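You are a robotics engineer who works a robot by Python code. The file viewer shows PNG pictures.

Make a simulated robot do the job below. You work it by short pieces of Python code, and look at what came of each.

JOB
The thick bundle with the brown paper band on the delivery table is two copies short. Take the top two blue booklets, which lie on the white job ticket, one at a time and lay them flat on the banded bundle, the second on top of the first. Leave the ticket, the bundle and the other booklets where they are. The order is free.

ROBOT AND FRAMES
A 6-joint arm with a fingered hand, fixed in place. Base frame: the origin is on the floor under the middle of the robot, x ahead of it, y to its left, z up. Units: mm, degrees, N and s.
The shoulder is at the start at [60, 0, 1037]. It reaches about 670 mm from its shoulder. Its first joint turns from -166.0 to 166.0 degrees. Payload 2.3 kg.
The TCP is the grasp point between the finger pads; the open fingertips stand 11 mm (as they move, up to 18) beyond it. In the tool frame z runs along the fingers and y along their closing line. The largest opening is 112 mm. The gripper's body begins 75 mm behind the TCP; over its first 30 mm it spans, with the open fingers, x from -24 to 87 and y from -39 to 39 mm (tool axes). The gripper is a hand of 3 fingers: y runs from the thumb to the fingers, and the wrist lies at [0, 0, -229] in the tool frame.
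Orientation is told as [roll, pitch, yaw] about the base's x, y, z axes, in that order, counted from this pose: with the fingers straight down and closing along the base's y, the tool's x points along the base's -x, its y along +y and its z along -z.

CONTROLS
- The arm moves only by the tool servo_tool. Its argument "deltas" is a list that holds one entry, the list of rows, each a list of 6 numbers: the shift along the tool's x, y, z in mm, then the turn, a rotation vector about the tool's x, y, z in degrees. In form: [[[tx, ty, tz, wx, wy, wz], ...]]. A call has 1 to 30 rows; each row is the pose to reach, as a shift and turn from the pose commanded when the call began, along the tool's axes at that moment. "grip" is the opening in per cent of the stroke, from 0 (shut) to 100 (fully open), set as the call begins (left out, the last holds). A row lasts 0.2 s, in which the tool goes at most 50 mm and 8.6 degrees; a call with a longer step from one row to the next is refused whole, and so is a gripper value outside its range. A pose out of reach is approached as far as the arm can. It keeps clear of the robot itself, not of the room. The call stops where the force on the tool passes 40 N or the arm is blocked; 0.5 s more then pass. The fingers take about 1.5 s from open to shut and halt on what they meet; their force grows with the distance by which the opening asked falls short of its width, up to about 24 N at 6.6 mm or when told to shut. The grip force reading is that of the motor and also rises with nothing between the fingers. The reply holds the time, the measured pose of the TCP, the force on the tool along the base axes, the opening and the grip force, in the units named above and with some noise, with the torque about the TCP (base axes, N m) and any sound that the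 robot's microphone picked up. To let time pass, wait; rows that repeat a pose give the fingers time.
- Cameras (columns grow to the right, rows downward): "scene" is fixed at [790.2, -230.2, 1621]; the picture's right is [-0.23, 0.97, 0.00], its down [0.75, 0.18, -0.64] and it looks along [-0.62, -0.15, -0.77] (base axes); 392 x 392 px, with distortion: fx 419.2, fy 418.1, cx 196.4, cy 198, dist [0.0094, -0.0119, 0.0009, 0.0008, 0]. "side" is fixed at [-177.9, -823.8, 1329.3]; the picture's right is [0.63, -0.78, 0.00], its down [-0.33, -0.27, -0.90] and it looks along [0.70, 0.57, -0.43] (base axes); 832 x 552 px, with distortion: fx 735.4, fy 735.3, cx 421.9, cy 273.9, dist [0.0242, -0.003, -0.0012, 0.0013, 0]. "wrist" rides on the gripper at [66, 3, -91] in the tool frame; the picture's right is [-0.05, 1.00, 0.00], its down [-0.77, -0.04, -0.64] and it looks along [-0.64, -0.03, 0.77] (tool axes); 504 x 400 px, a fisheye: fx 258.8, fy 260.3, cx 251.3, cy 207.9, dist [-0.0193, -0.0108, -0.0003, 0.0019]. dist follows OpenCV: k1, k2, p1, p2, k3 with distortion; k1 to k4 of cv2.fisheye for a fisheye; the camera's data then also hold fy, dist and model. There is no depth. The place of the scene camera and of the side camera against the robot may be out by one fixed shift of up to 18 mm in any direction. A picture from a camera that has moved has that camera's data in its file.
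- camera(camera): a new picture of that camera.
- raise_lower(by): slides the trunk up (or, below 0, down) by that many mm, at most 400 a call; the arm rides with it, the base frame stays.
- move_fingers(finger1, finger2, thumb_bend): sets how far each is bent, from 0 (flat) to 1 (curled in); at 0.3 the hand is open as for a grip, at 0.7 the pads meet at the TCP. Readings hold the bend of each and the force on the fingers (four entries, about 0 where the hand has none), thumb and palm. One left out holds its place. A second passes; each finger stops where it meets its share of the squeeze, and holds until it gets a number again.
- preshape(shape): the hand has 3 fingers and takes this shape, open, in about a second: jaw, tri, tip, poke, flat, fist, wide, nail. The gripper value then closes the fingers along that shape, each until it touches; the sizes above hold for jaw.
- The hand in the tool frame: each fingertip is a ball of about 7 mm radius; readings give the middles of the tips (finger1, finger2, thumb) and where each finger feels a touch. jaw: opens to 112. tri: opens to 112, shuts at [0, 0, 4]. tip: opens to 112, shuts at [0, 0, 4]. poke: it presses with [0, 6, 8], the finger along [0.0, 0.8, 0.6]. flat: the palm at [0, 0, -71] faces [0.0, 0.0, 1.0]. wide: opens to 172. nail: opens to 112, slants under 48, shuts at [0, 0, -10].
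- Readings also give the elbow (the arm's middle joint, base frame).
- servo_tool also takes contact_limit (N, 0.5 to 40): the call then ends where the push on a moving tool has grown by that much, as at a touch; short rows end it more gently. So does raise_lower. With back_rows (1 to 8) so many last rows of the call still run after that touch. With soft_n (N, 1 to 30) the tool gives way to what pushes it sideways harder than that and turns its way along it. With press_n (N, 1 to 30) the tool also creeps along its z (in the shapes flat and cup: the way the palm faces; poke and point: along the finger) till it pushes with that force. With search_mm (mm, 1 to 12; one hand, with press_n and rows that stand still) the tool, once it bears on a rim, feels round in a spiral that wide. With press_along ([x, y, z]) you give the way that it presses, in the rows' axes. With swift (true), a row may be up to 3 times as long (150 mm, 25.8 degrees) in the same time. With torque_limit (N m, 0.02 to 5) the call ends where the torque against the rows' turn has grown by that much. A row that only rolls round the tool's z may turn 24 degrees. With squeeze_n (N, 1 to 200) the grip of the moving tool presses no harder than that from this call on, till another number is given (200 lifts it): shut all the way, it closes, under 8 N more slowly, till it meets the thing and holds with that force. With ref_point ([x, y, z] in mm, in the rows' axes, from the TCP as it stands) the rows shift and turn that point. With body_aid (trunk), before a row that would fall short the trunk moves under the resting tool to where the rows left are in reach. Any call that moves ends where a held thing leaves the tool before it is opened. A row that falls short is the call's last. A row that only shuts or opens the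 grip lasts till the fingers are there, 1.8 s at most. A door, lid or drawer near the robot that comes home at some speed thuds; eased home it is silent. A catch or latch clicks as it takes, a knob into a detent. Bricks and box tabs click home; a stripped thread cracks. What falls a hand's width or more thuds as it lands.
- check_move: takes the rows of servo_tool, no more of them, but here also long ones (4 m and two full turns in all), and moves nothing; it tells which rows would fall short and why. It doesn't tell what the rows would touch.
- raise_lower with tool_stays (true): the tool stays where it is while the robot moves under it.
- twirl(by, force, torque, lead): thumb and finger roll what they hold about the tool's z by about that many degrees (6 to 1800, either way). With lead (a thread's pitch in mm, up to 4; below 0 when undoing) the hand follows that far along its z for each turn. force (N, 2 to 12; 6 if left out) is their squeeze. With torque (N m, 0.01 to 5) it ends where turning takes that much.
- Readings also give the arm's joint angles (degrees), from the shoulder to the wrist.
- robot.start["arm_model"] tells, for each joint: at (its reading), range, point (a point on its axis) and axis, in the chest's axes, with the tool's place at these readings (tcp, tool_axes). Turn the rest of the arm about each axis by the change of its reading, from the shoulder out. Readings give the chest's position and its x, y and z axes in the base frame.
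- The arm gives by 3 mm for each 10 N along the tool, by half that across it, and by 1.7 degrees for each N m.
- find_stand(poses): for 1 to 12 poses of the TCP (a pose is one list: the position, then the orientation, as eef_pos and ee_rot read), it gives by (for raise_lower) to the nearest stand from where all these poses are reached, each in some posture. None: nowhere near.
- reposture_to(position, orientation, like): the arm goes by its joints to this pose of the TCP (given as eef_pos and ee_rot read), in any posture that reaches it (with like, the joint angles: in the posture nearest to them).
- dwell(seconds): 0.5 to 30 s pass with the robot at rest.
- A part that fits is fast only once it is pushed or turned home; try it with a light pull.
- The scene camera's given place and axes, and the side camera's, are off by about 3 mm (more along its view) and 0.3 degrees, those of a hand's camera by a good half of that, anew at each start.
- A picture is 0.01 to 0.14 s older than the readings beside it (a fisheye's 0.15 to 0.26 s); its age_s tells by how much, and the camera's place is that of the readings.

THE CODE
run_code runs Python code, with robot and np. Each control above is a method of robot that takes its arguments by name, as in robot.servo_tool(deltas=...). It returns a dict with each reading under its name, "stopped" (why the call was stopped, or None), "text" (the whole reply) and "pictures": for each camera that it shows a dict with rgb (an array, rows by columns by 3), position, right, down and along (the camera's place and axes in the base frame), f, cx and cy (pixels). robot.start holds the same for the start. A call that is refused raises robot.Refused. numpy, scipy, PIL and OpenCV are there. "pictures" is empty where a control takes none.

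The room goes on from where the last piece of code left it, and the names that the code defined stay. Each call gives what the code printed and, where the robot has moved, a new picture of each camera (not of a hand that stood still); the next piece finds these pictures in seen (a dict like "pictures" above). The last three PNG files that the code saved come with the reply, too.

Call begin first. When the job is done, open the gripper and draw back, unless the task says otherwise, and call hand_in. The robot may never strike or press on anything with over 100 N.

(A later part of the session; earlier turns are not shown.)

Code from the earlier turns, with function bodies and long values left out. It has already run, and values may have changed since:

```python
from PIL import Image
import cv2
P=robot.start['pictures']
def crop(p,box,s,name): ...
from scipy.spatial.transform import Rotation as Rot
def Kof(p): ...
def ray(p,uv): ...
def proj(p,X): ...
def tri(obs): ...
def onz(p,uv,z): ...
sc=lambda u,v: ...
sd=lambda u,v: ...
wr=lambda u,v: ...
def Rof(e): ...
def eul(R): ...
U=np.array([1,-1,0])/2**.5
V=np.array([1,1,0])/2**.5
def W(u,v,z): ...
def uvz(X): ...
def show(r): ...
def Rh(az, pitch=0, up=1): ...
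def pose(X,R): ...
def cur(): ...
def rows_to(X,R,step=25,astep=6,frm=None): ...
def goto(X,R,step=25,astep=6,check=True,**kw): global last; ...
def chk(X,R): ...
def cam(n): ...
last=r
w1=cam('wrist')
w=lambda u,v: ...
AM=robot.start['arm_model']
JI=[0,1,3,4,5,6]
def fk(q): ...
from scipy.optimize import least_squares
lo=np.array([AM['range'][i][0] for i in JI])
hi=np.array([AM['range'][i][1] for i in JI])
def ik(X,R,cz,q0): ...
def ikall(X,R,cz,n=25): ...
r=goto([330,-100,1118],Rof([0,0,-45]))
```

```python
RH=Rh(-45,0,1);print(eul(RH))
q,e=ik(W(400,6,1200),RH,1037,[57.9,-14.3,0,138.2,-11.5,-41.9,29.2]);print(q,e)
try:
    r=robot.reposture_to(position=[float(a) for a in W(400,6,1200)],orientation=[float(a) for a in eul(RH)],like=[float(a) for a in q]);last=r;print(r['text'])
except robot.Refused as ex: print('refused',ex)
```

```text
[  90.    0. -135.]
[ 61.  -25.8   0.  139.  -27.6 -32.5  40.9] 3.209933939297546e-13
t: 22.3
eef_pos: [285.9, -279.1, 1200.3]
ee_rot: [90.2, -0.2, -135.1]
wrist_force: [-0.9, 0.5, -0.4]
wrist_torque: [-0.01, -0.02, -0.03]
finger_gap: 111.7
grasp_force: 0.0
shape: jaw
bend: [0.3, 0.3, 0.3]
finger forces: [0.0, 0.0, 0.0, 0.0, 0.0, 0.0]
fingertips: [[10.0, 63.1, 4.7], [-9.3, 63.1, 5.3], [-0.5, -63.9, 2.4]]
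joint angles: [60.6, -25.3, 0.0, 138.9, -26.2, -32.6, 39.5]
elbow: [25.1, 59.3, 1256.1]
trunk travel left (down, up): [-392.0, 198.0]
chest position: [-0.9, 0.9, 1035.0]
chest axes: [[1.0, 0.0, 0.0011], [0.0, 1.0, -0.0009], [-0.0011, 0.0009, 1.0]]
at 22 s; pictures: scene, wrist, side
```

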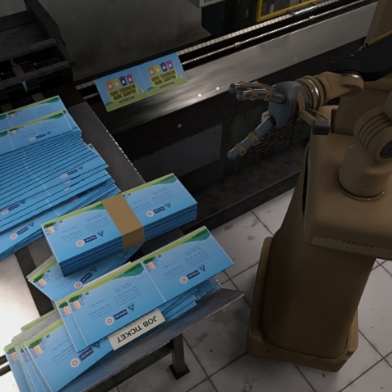

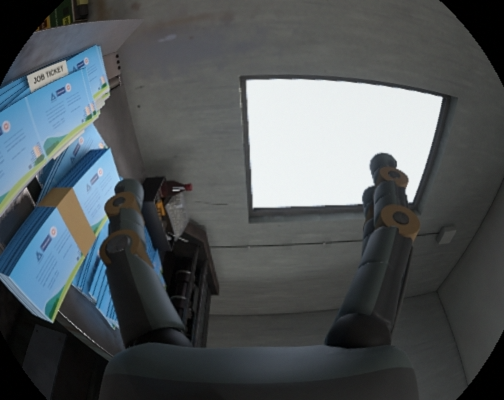

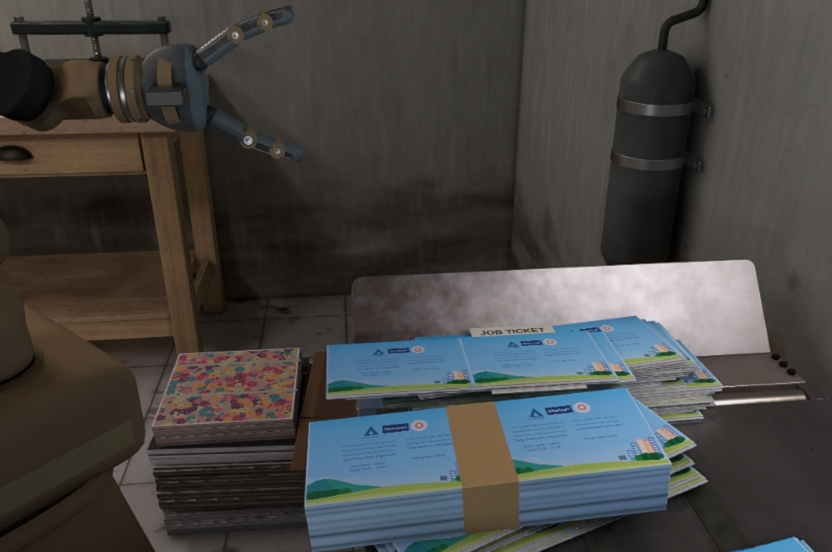

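```python
def hold(n=2,**kw):
    global last
    r=robot.servo_tool(deltas=[[[0]*6]*n],**kw);last=r;return r
for g in (40,25,15,8,3,0,30):
    r=hold(3,grip=g);print(g,r['finger_gap'],r['bend'],r['fingertips'],r['grasp_force'])
r=goto(W(388,6,1200),RH)
r=robot.raise_lower(by=-250);last=r;show(r);print(r['joint angles'])
```

```text
40 43.2 [0.54, 0.54, 0.55] [[9.8, 28.4, 4.1], [-9.5, 28.9, 3.6], [-0.6, -30.1, 4.0]] 0.0
25 26.9 [0.61, 0.61, 0.6] [[10.5, 19.8, 4.0], [-9.9, 19.0, 3.9], [-0.7, -20.0, 2.9]] 0.2
15 16.6 [0.64, 0.64, 0.64] [[9.8, 15.0, 3.8], [-9.6, 15.1, 4.2], [0.0, -14.8, 3.1]] 0.0
8 8.8 [0.67, 0.67, 0.67] [[10.2, 12.0, 4.1], [-10.2, 11.8, 3.8], [-0.1, -12.0, 3.6]] 0.0
3 3.5 [0.69, 0.69, 0.69] [[10.1, 8.3, 3.3], [-9.7, 8.1, 3.4], [-0.1, -8.3, 2.7]] 0.1
0 0.3 [0.76, 0.77, 0.76] [[10.6, -4.6, -0.6], [-11.0, -6.3, -1.4], [-0.5, 6.3, -2.8]] 23.4
30 33.0 [0.58, 0.58, 0.58] [[10.7, 22.9, 4.6], [-9.7, 23.1, 4.4], [-0.2, -24.3, 4.2]] 0.1
check: every row is in reach
fingertips at the last pose, as now bent (base frame): [[289.0, -266.0, 1223.0], [275.0, -280.0, 1223.0], [282.0, -272.0, 1176.0]]
t 33.2 uvz [ 388.7    6.4 1201. ] rot [89.8, 0.1, -135.1] F [-0.7, -0.4, -0.7] T [0.0, -0.03, 0.0] gap 33.0 gf 0.0 stop None
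t 36.7 uvz [388.4   6.4 950.8] rot [89.8, 0.0, -135.1] F [0.3, -0.4, -0.1] T [0.01, -0.02, -0.01] gap 33.0 gf 0.2 stop None
[61.4, -28.5, 0.0, 140.9, -29.8, -31.7, 42.7]
at 37 s; pictures: scene, wrist, side
```

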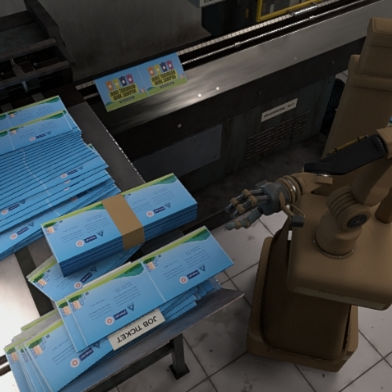

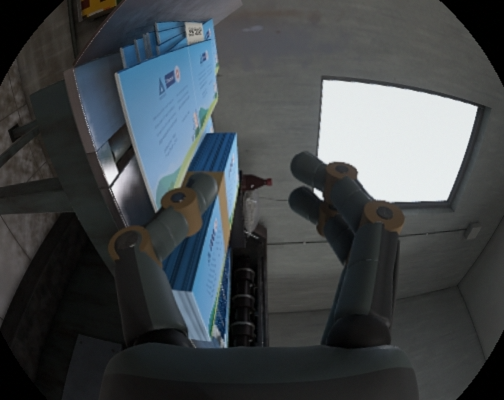

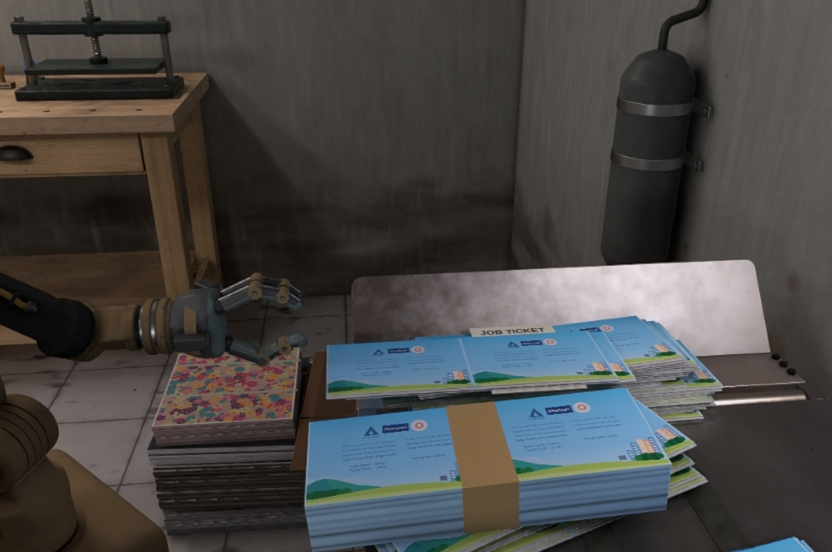

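```python
w2=seen['wrist']
r=robot.raise_lower(by=-78);last=r;show(r);print(r['joint angles'])
robot.dwell(seconds=.5);w3=cam('wrist')
r=goto(W(390,6,850),RH)
robot.dwell(seconds=.5);w4=cam('wrist')
crop(w2,(60,0,300,360),4,'a.png');crop(w3,(150,0,390,360),4,'b.png');crop(w4,(150,0,390,360),4,'c.png')
```

```text
t 38.2 uvz [387.8   7.3 872.5] rot [89.8, 0.0, -135.0] F [-0.1, -0.2, -0.6] T [0.01, 0.0, -0.01] gap 33.0 gf 0.0 stop None
[61.6, -28.6, 0.0, 140.7, -30.6, -31.5, 43.4]
check: every row is in reach
fingertips at the last pose, as now bent (base frame): [[290.0, -268.0, 872.0], [276.0, -282.0, 872.0], [283.0, -275.0, 825.0]]
t 39.3 uvz [390.1   4.5 849.2] rot [89.8, 0.0, -134.9] F [-0.3, -0.3, 0.5] T [-0.02, 0.01, 0.0] gap 33.1 gf 0.1 stop None
at 40 s; pictures: scene, wrist, side, a.png, b.png, c.png
```

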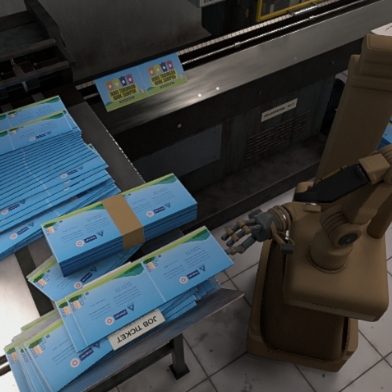

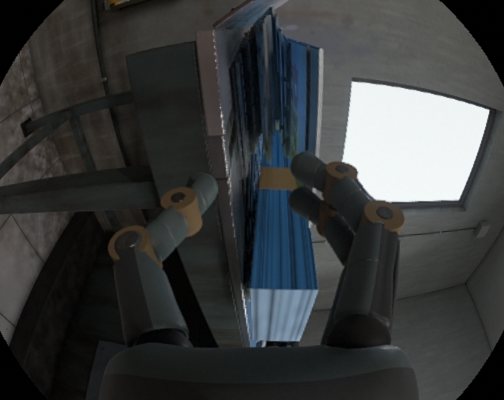

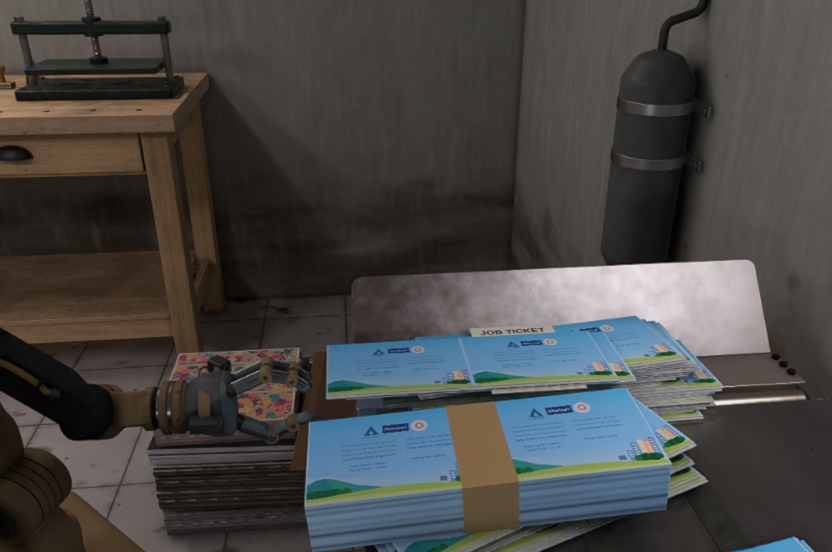

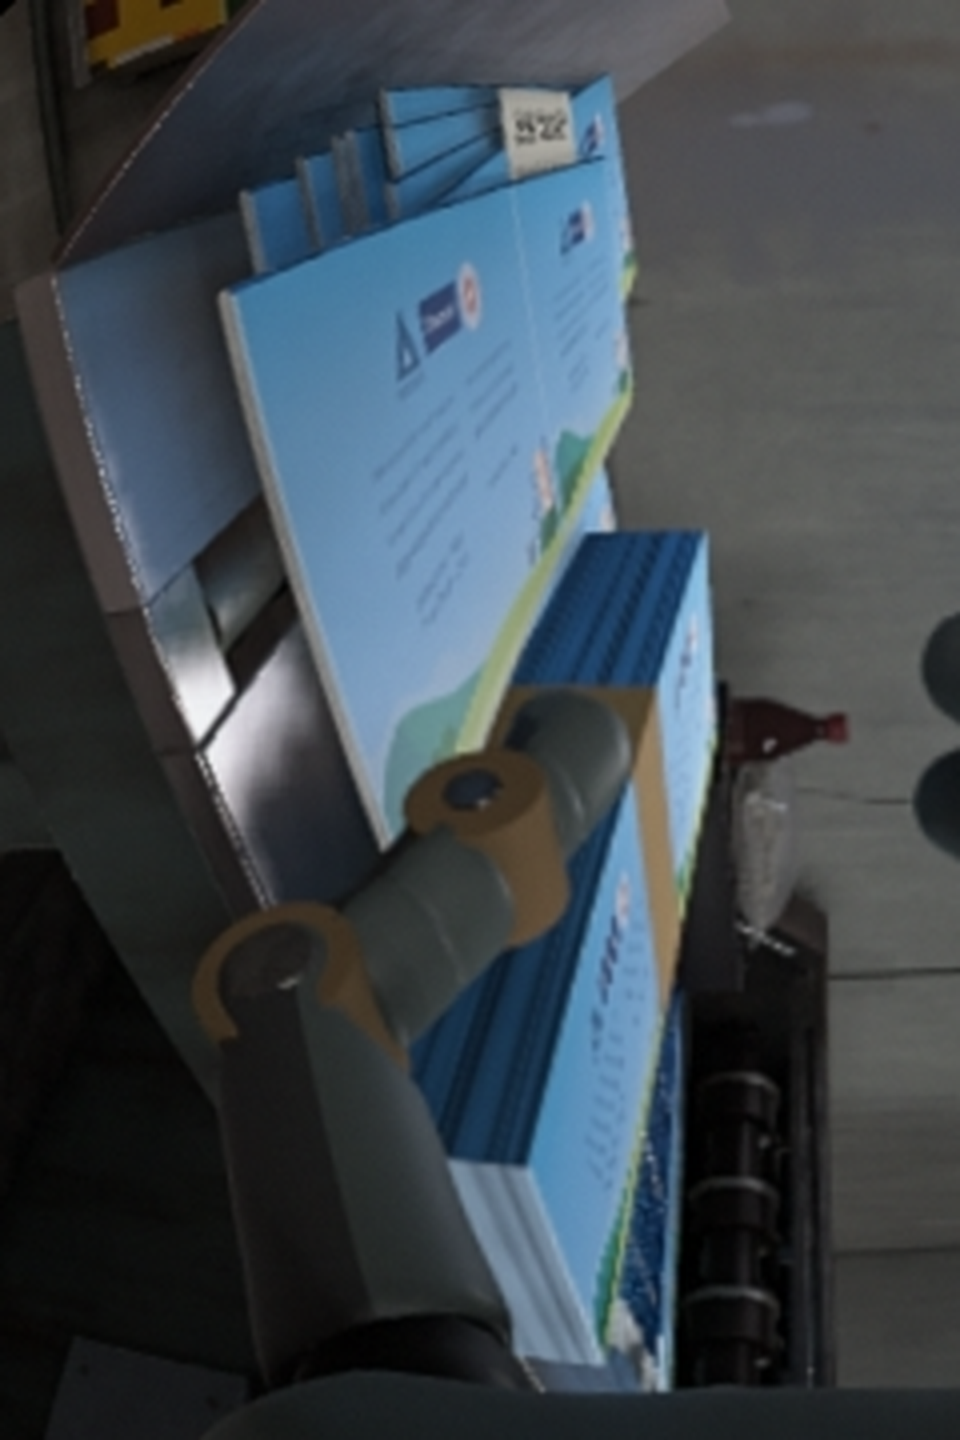

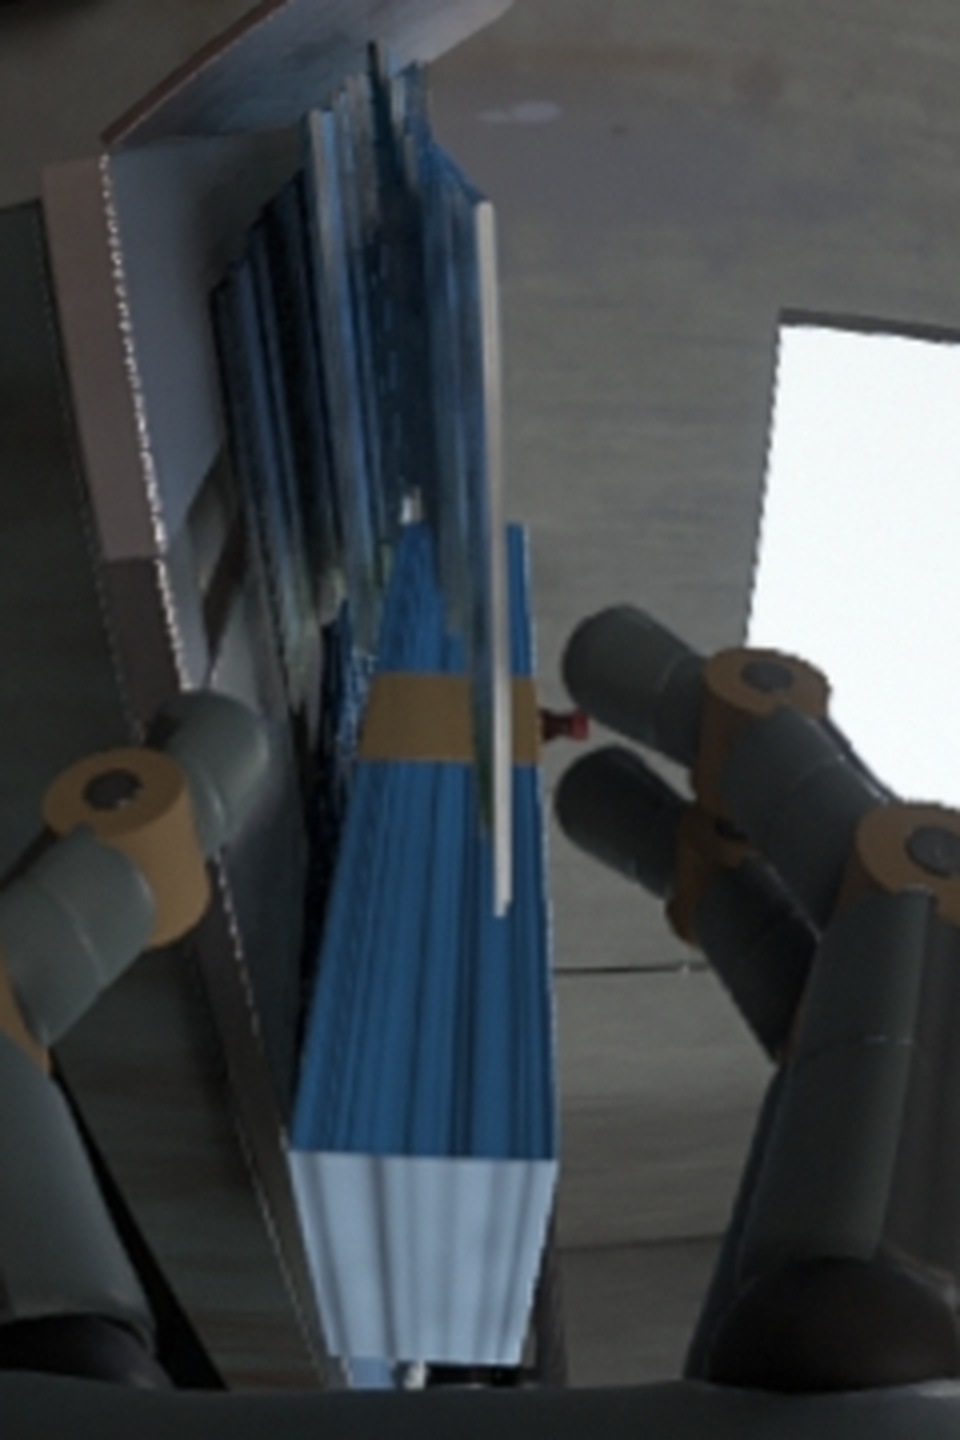

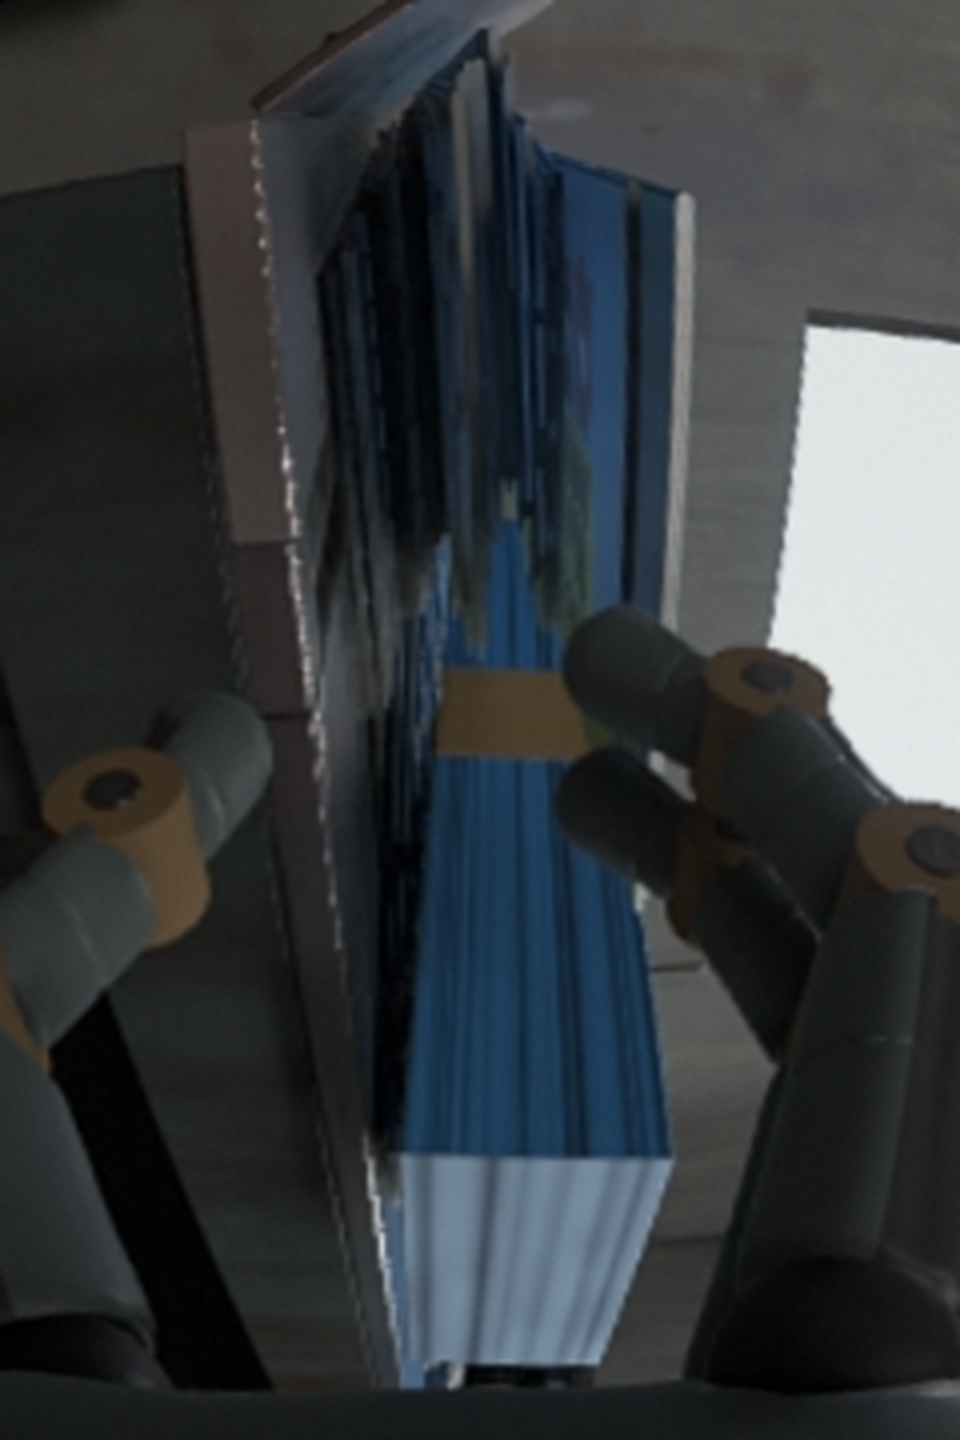

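```python
a2=lambda u,v:(w2,(60+u/4-.5,v/4-.5))
a3=lambda u,v:(w3,(150+u/4-.5,v/4-.5))
a4=lambda u,v:(w4,(150+u/4-.5,v/4-.5))
for k,o in {'Btop':[a2(233,293),a3(493,203),a4(694,196),w(967,266)],'Bbot':[a2(219,290),a3(476,203),a4(676,195),w(967,262)],
 'Atop':[a2(392,845),a3(511,905),w(574,283)],'Abot':[a2(380,850),a3(495,916),w(563,281)],
 'bB':[a2(527,1166),a3(556,1160),a4(671,1158),w(358,273)],'bBlow':[a3(290,1151),a4(402,1155),w(434,240)],'bD':[a2(706,532),a3(525,524),w(562,940)],
 }.items():
    X,e=tri(o);print(k,uvz(X),e, uvz(tri(o[:-1])[0]))
for p in (w2,w3,w4): print(uvz(p['position']),p['right'])
# fingertips check
for nm,t,uv in (('f1',[10.3,23,4.2],(618,660)),('f2',[-9.8,23,4.2],(603,797)),('th',[-.3,-24,4],(215,742))):
    X=W(387.8,7.3,872.5)+RH@np.array(t);print(nm,(proj(w3,X)[0]+.5-[150,0])*4,uv)
# second booklet's end
def onplane(p,uv,n,c):
    o,d=ray(p,uv);return o+d*(c-o@n)/(d@n)
print(uvz(onplane(*a4(627,182),V,63)),uvz(onplane(*a4(640,184),V,63)),uvz(onplane(*a4(676,195),V,63)),uvz(onplane(*a4(694,196),V,63)))
```

```text
Btop [421.1  63.2 885.4] [0.8 0.3 0.8 0.6] [422.5  63.  885.4]
Bbot [420.6  63.6 883.4] [0.8 0.4 1.1 0.8] [422.6  63.3 883.3]
Atop [421.9 -38.9 886.5] [8.  5.3 2.9] [414.4 -30.5 888. ]
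Abot [422.2 -41.5 883.8] [9.1 5.3 4. ] [413.6 -31.3 885.6]
bB [ 405.9 -100.3  896.9] [0.8 0.5 1.1 0.4] [ 407.4 -102.7  897. ]
bBlow [408.6 -98.6 844.1] [1.  0.9 0.4] [ 417.5 -112.6  842.5]
bD [ 709.9 -100.   918.5] [0.9 1.  1.1] [ 717.2 -102.4  918.8]
[297.4  73.5 954.2] [-0. -0.  1.]
[296.6  73.5 876.7] [-0. -0.  1.]
[298.8  71.8 852.3] [-0. -0.  1.]
f1 [609.  661.4] (618, 660)
f2 [597.8 809.2] (603, 797)
th [190.7 759.6] (215, 742)
[449.   63.  882.2] [445.6  63.  883.4] [426.5  63.  883.8] [427.   63.  886.2]
at 40 s; pictures: none, as the robot has not moved
```

```python
r=goto(W(405,8,884.5),RH,step=10)
r=robot.dwell(seconds=.5);last=r;show(r);w5=cam('wrist');sd5=cam('side');sc5=cam('scene')
tips=[np.array(r['eef_pos'])+Rof(r['ee_rot'])@np.array(t) for t in r['fingertips']]
def mark(p,box,s,name,Xs,gam=1):
    im=Image.fromarray(p['rgb']).crop(box); im=im.resize((im.width*s,im.height*s),Image.LANCZOS)
    if gam!=1: im=im.point(lambda x:255*(x/255)**gam)
    a=np.array(im)
    for X in Xs:
        uv=(proj(p,X)[0]+.5-box[:2])*s
        cv2.drawMarker(a,tuple(int(round(x)) for x in uv),(255,0,0),cv2.MARKER_CROSS,12,1)
    Image.fromarray(a).save(name)
mark(w5,(170,0,350,280),5,'a.png',tips+[W(422.5,63.3,885.4),W(422.5,-48,885.4),W(422.5,8,885.4)],.7)
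mark(sd5,(220,310,380,450),7,'b.png',tips,.7)
mark(sc5,(170,180,310,300),8,'c.png',tips,.7)
```

```text
check: every row is in reach
fingertips at the last pose, as now bent (base frame): [[303.0, -276.0, 908.0], [289.0, -290.0, 908.0], [296.0, -283.0, 861.0]]
t 41.2 uvz [405.4   8.6 883.9] rot [90.2, 0.2, -135.1] F [0.3, -0.1, 0.1] T [-0.04, 0.01, 0.0] gap 33.1 gf 0.1 stop None
t 41.7 uvz [405.3   8.5 883.9] rot [90.3, 0.2, -135.1] F [1.0, -0.3, 0.3] T [0.03, 0.0, -0.04] gap 33.1 gf 0.0 stop None
at 42 s; pictures: scene, wrist, side, a.png, b.png, c.png
```

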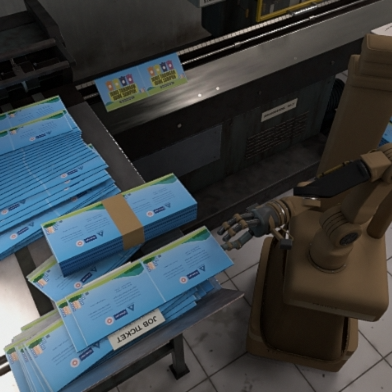

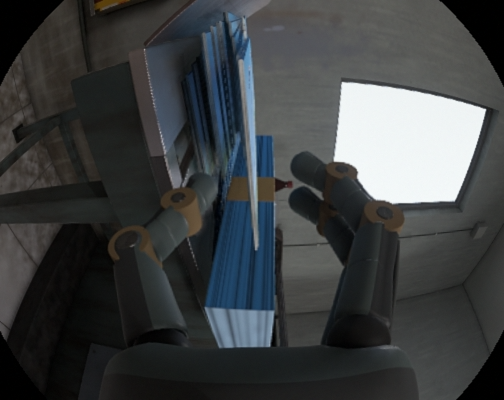

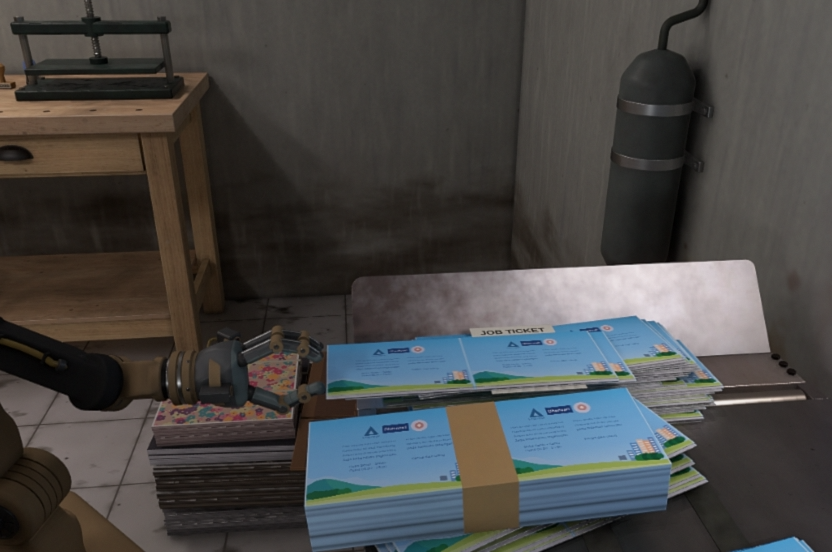

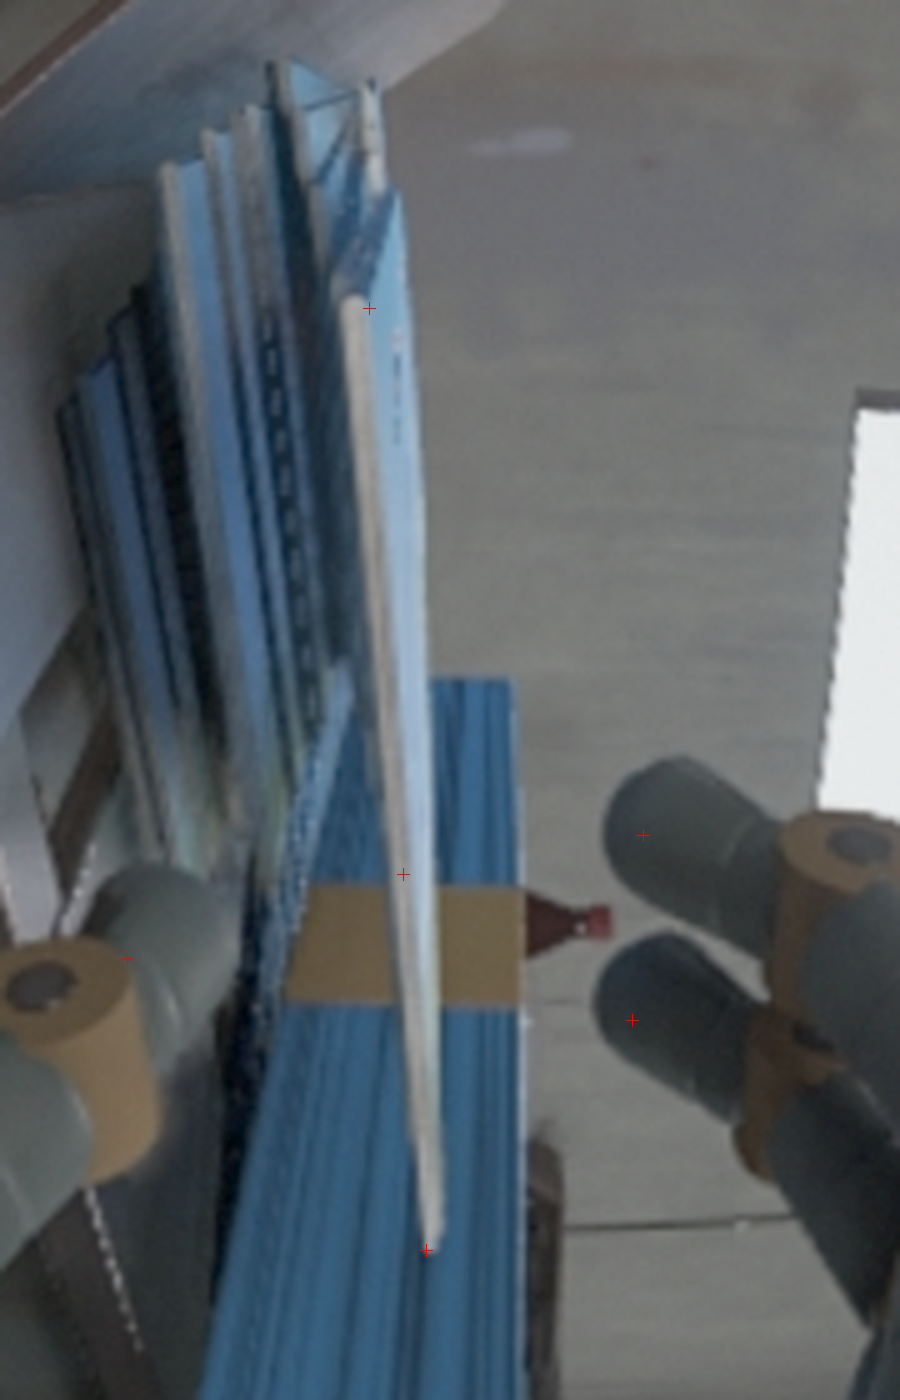

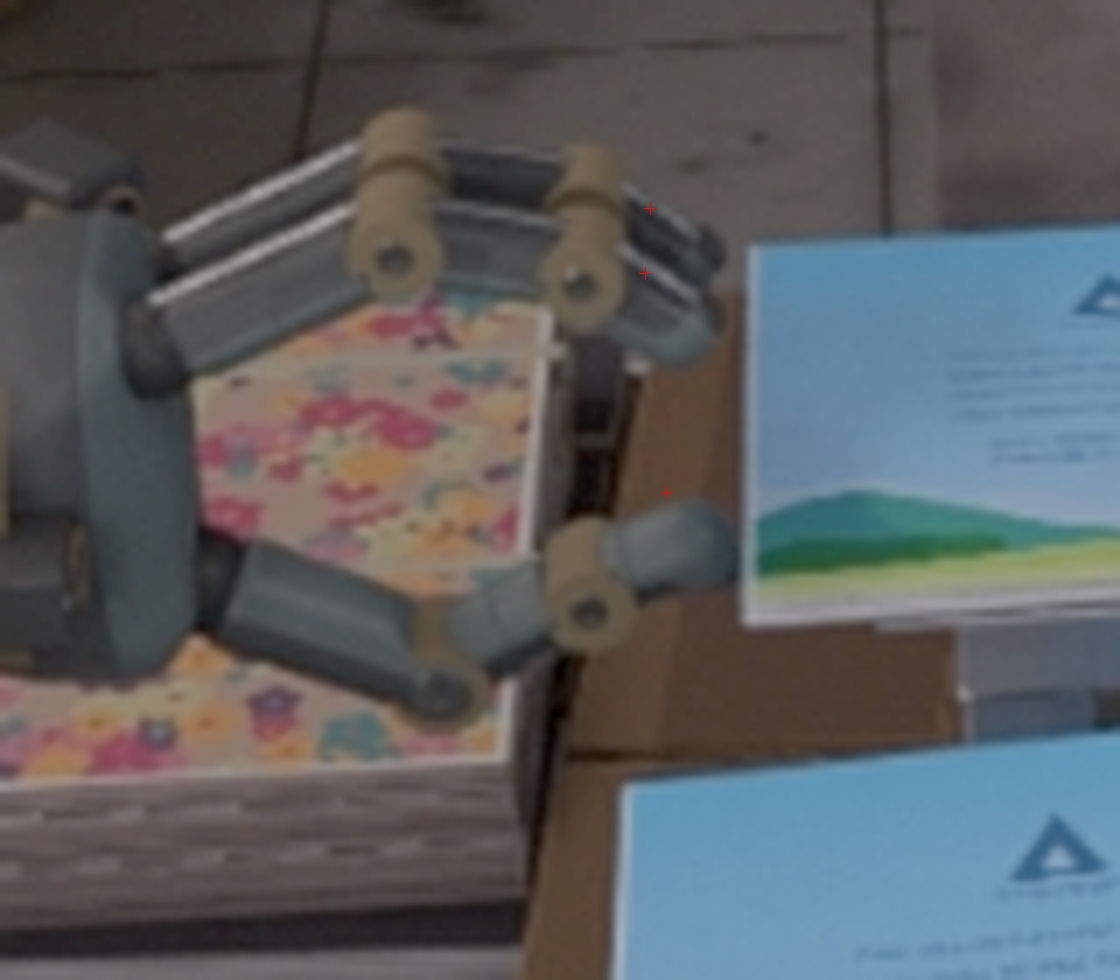

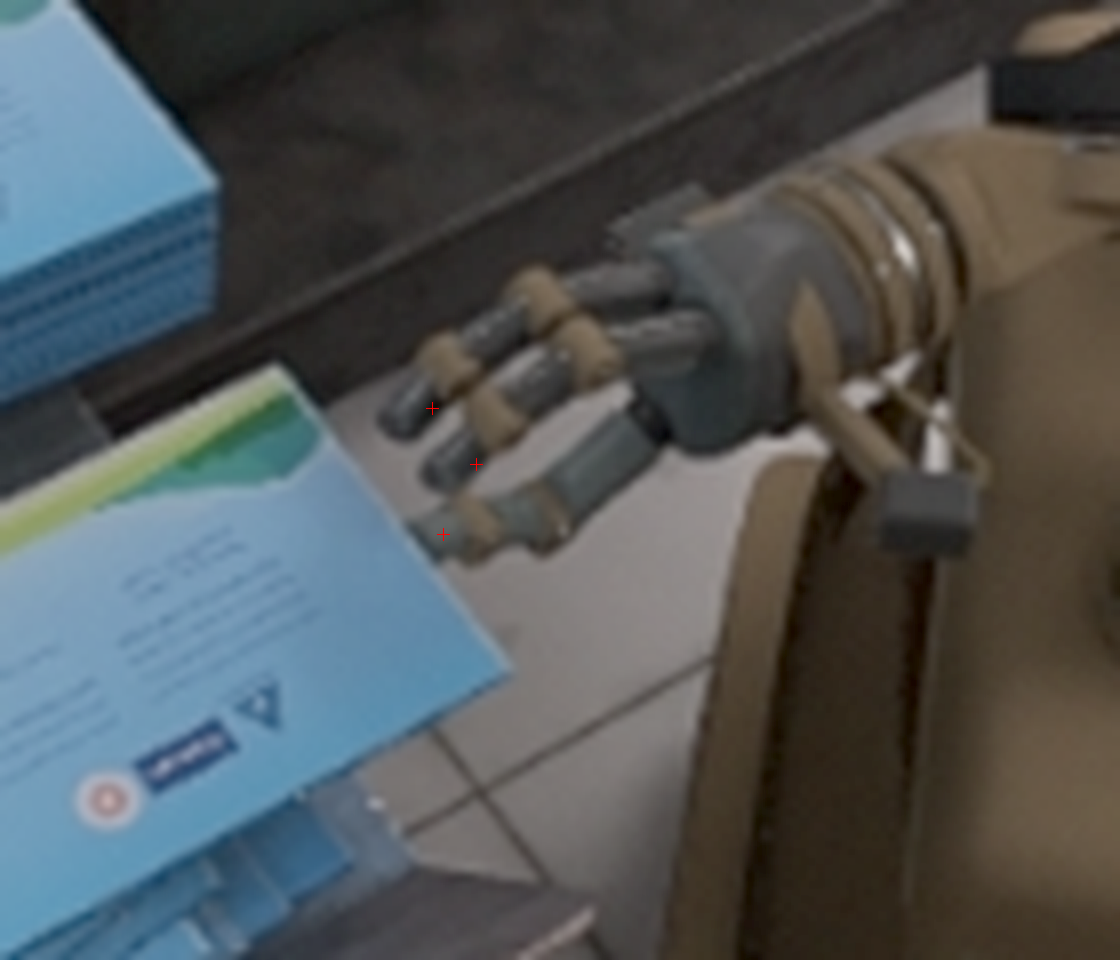

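```python
b=lambda u,v:(sd5,(220+u/7-.5,310+v/7-.5)); c=lambda u,v:(sc5,(170+u/8-.5,180+v/8-.5))
for o,t in (([b(690,262),c(443,468)],tips[0]),([b(683,328),c(401,417)],tips[1])):
    X,e=tri(o);print(uvz(X),uvz(t),uvz(t-X),e)
for o in ([b(746,243),c(513,674)],[b(745,608),c(278,365)],[b(621,785),c(220,184)]):
    X,e=tri(o);print(uvz(X),e)
a5=lambda u,v:(w5,(170+u/5-.5,v/5-.5))
for o in ([a5(366,295),a2(233,293),a3(493,203),a4(694,196)],[a5(444,1235),a2(392,845),a3(511,905)]):
    X,e=tri(o);print(uvz(X),e)
print(uvz(onplane(*a5(366,295),U,422)),uvz(onplane(*a5(444,1235),U,422)),uvz(onplane(*a5(423,1248),U,422)))
```

```text
[415.5  12.4 900.6] [409.8  19.1 906.9] [-5.7  6.7  6.2] [0.4 0.4]
[415.2  -7.  900.1] [409.6  -1.3 907. ] [-5.6  5.7  6.9] [0. 0.]
[423.7  60.4 874.8] [0.8 0.8]
[424.3 -51.7 877.4] [0.1 0.1]
[ 408.3 -107.4  887.1] [0.3 0.3]
[422.6  63.3 885.3] [1.1 0.9 0.5 0.3]
[412.1 -30.  888.2] [2.4 7.3 5. ]
[422.   64.5 885.3] [422.  -44.6 887.8] [422.  -46.9 885.1]
at 42 s; pictures: none, as the robot has not moved
```

```python
SH=W(-4,4.5,9)
r=goto(W(428,9,885),RH,step=6,contact_limit=3,check=False)
r=hold(3,grip=10);show(r);print(r['fingertips'],r['finger forces'])
robot.dwell(seconds=.5);w6=cam('wrist');sd6=cam('side')
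mark(w6,(170,0,350,300),5,'a.png',[],.7)
mark(sd6,(250,310,410,450),7,'b.png',[],.7)
```

```text
t 43.0 uvz [428.4  11.1 886.4] rot [90.2, 0.2, -135.1] F [-0.1, 0.5, -0.7] T [-0.01, 0.0, -0.01] gap 33.1 gf 0.1 stop None
t 44.5 uvz [428.3  11.1 886.4] rot [90.2, 0.2, -135.1] F [0.0, -0.7, 0.8] T [0.04, -0.01, 0.04] gap 11.6 gf 0.1 stop None
[[10.2, 11.3, 4.0], [-10.0, 12.3, 4.6], [0.3, -13.3, 2.6]] [0.0, 0.1, 0.1, 0.0, 0.1, 0.0]
at 45 s; pictures: scene, wrist, side, a.png, b.png
```

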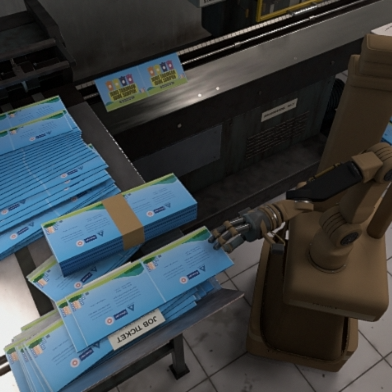

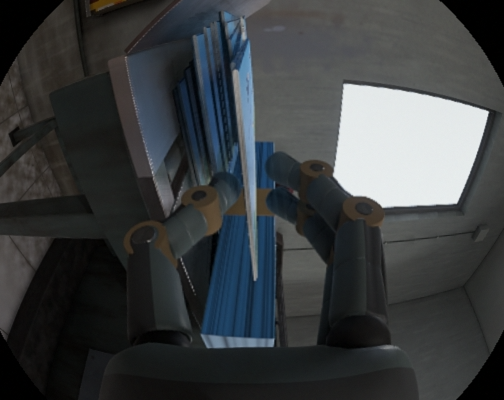

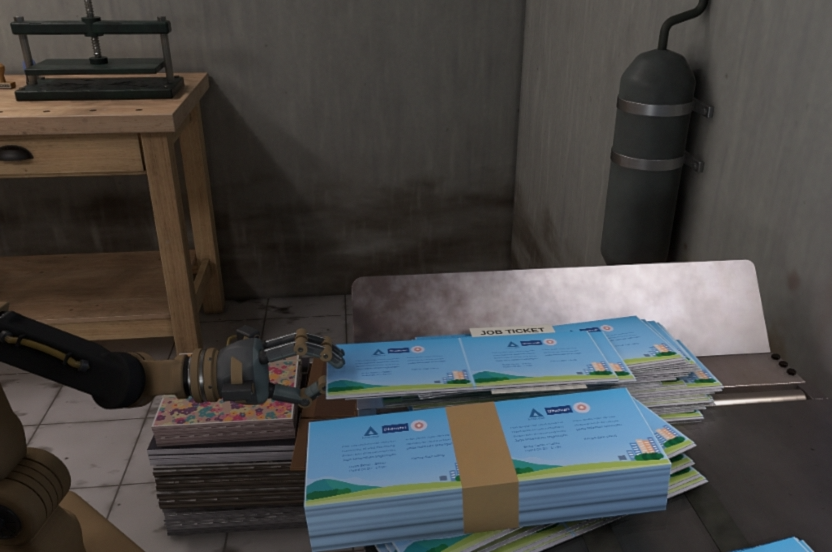

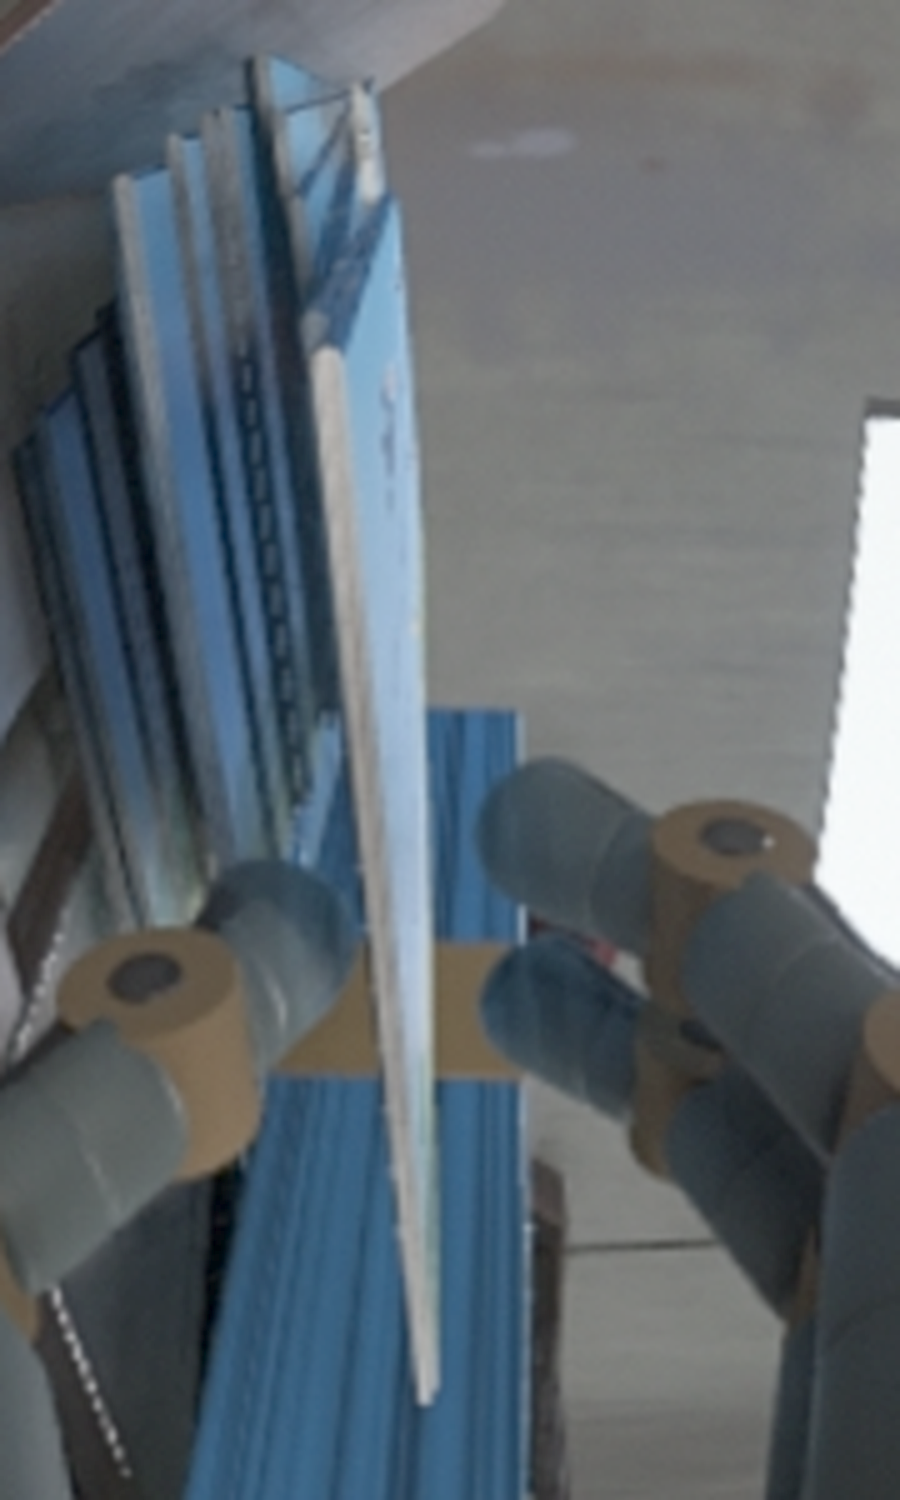

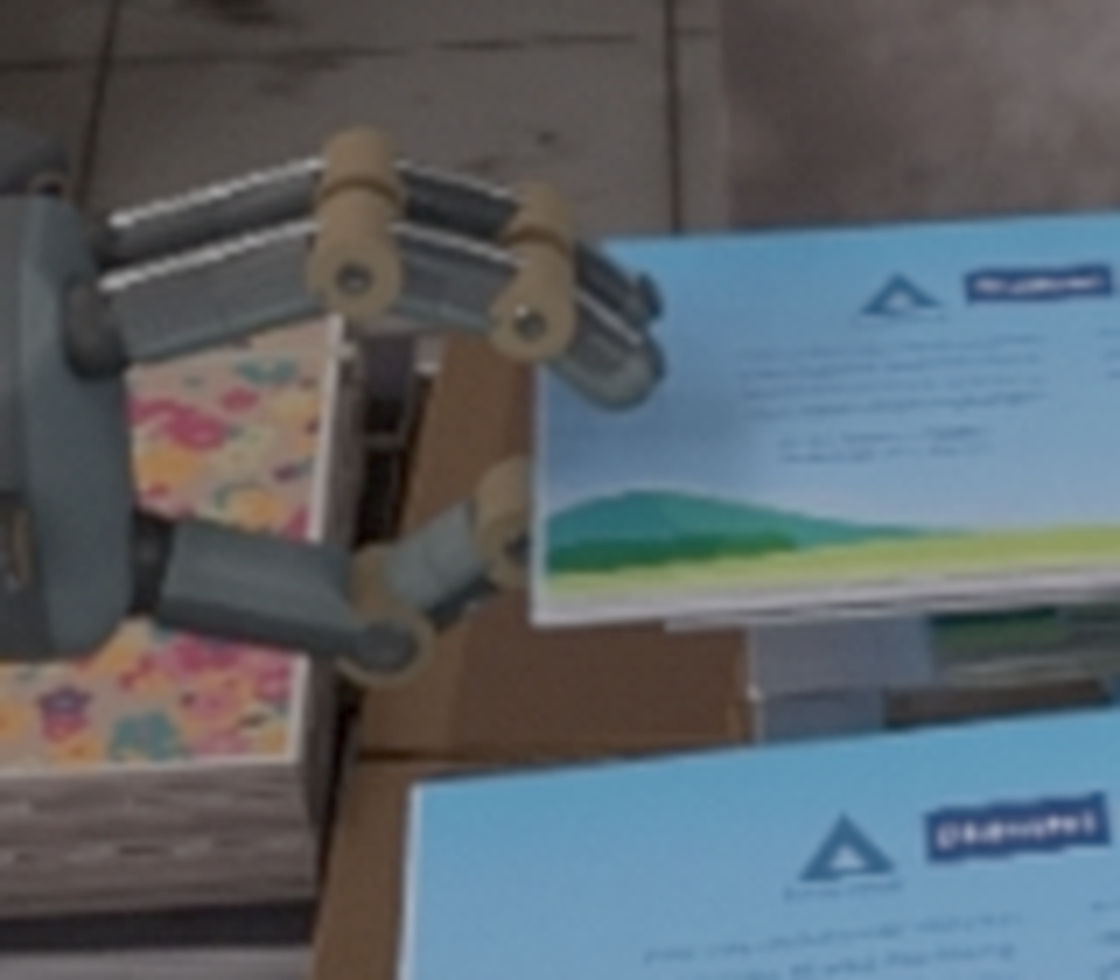

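```python
r=robot.dwell(seconds=3);print(r['text']);F0=r
r=hold(2,grip=5);show(r)
r=hold(4,grip=0);print(r['text'])
robot.dwell(seconds=.5);w7=cam('wrist');sd7=cam('side')
mark(w7,(170,0,350,300),4,'a.png',[],.7)
mark(sd7,(250,290,700,450),3,'b.png',[],.7)
```

```text
t: 48.0
eef_pos: [310.7, -295.0, 886.4]
ee_rot: [90.2, 0.2, -135.1]
wrist_force: [-0.3, 0.0, -0.8]
mean force: [0.11, 0.2, -0.07]
wrist_torque: [-0.02, -0.03, 0.0]
finger_gap: 11.2
grasp_force: 0.1
shape: jaw
bend: [0.66, 0.66, 0.66]
finger forces: [0.1, 0.1, 0.0, 0.0, 0.1, 0.1]
fingertips: [[10.2, 11.3, 4.0], [-10.0, 12.3, 4.6], [0.3, -13.3, 2.6]]
joint angles: [56.5, -18.9, 0.0, 130.6, -21.0, -28.5, 33.4]
elbow: [33.7, 38.4, 931.4]
trunk travel left (down, up): [-64.0, 526.0]
chest position: [0.4, 0.5, 709.4]
chest axes: [[1.0, 0.0, 0.001], [0.0, 1.0, -0.0008], [-0.001, 0.0008, 1.0]]
t 49.1 uvz [428.3  11.1 886.4] rot [90.2, 0.2, -135.1] F [-0.2, -0.1, 0.2] T [0.01, 0.02, 0.01] gap 5.5 gf 0.0 stop None
t: 50.5
eef_pos: [310.6, -295.0, 886.4]
ee_rot: [90.3, 0.2, -135.1]
wrist_force: [-0.8, -0.5, 0.0]
mean force: [0.17, -0.07, -0.02]
wrist_torque: [-0.02, -0.03, -0.04]
finger_gap: 0.1
grasp_force: 24.0
shape: jaw
bend: [0.71, 0.71, 0.72]
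finger forces: [10.2, 10.5, 0.0, 0.1, 20.8, 0.0]
fingertips: [[10.1, 4.9, 3.6], [-9.8, 5.3, 3.5], [0.1, -4.9, 1.9]]
touch: [[9.9, 1.5, 3.9], [-10.0, 0.7, 3.2], [-0.5, -1.4, 1.7]]
joint angles: [56.5, -18.8, 0.0, 130.6, -20.9, -28.5, 33.4]
elbow: [33.7, 38.4, 931.4]
joints allow a turn about the tool's z of: [140.0, -210.0]
trunk travel left (down, up): [-64.0, 526.0]
chest position: [0.4, 0.5, 709.4]
chest axes: [[1.0, 0.0, 0.001], [0.0, 1.0, -0.0008], [-0.001, 0.0008, 1.0]]
at 51 s; pictures: scene, wrist, side, a.png, b.png
```

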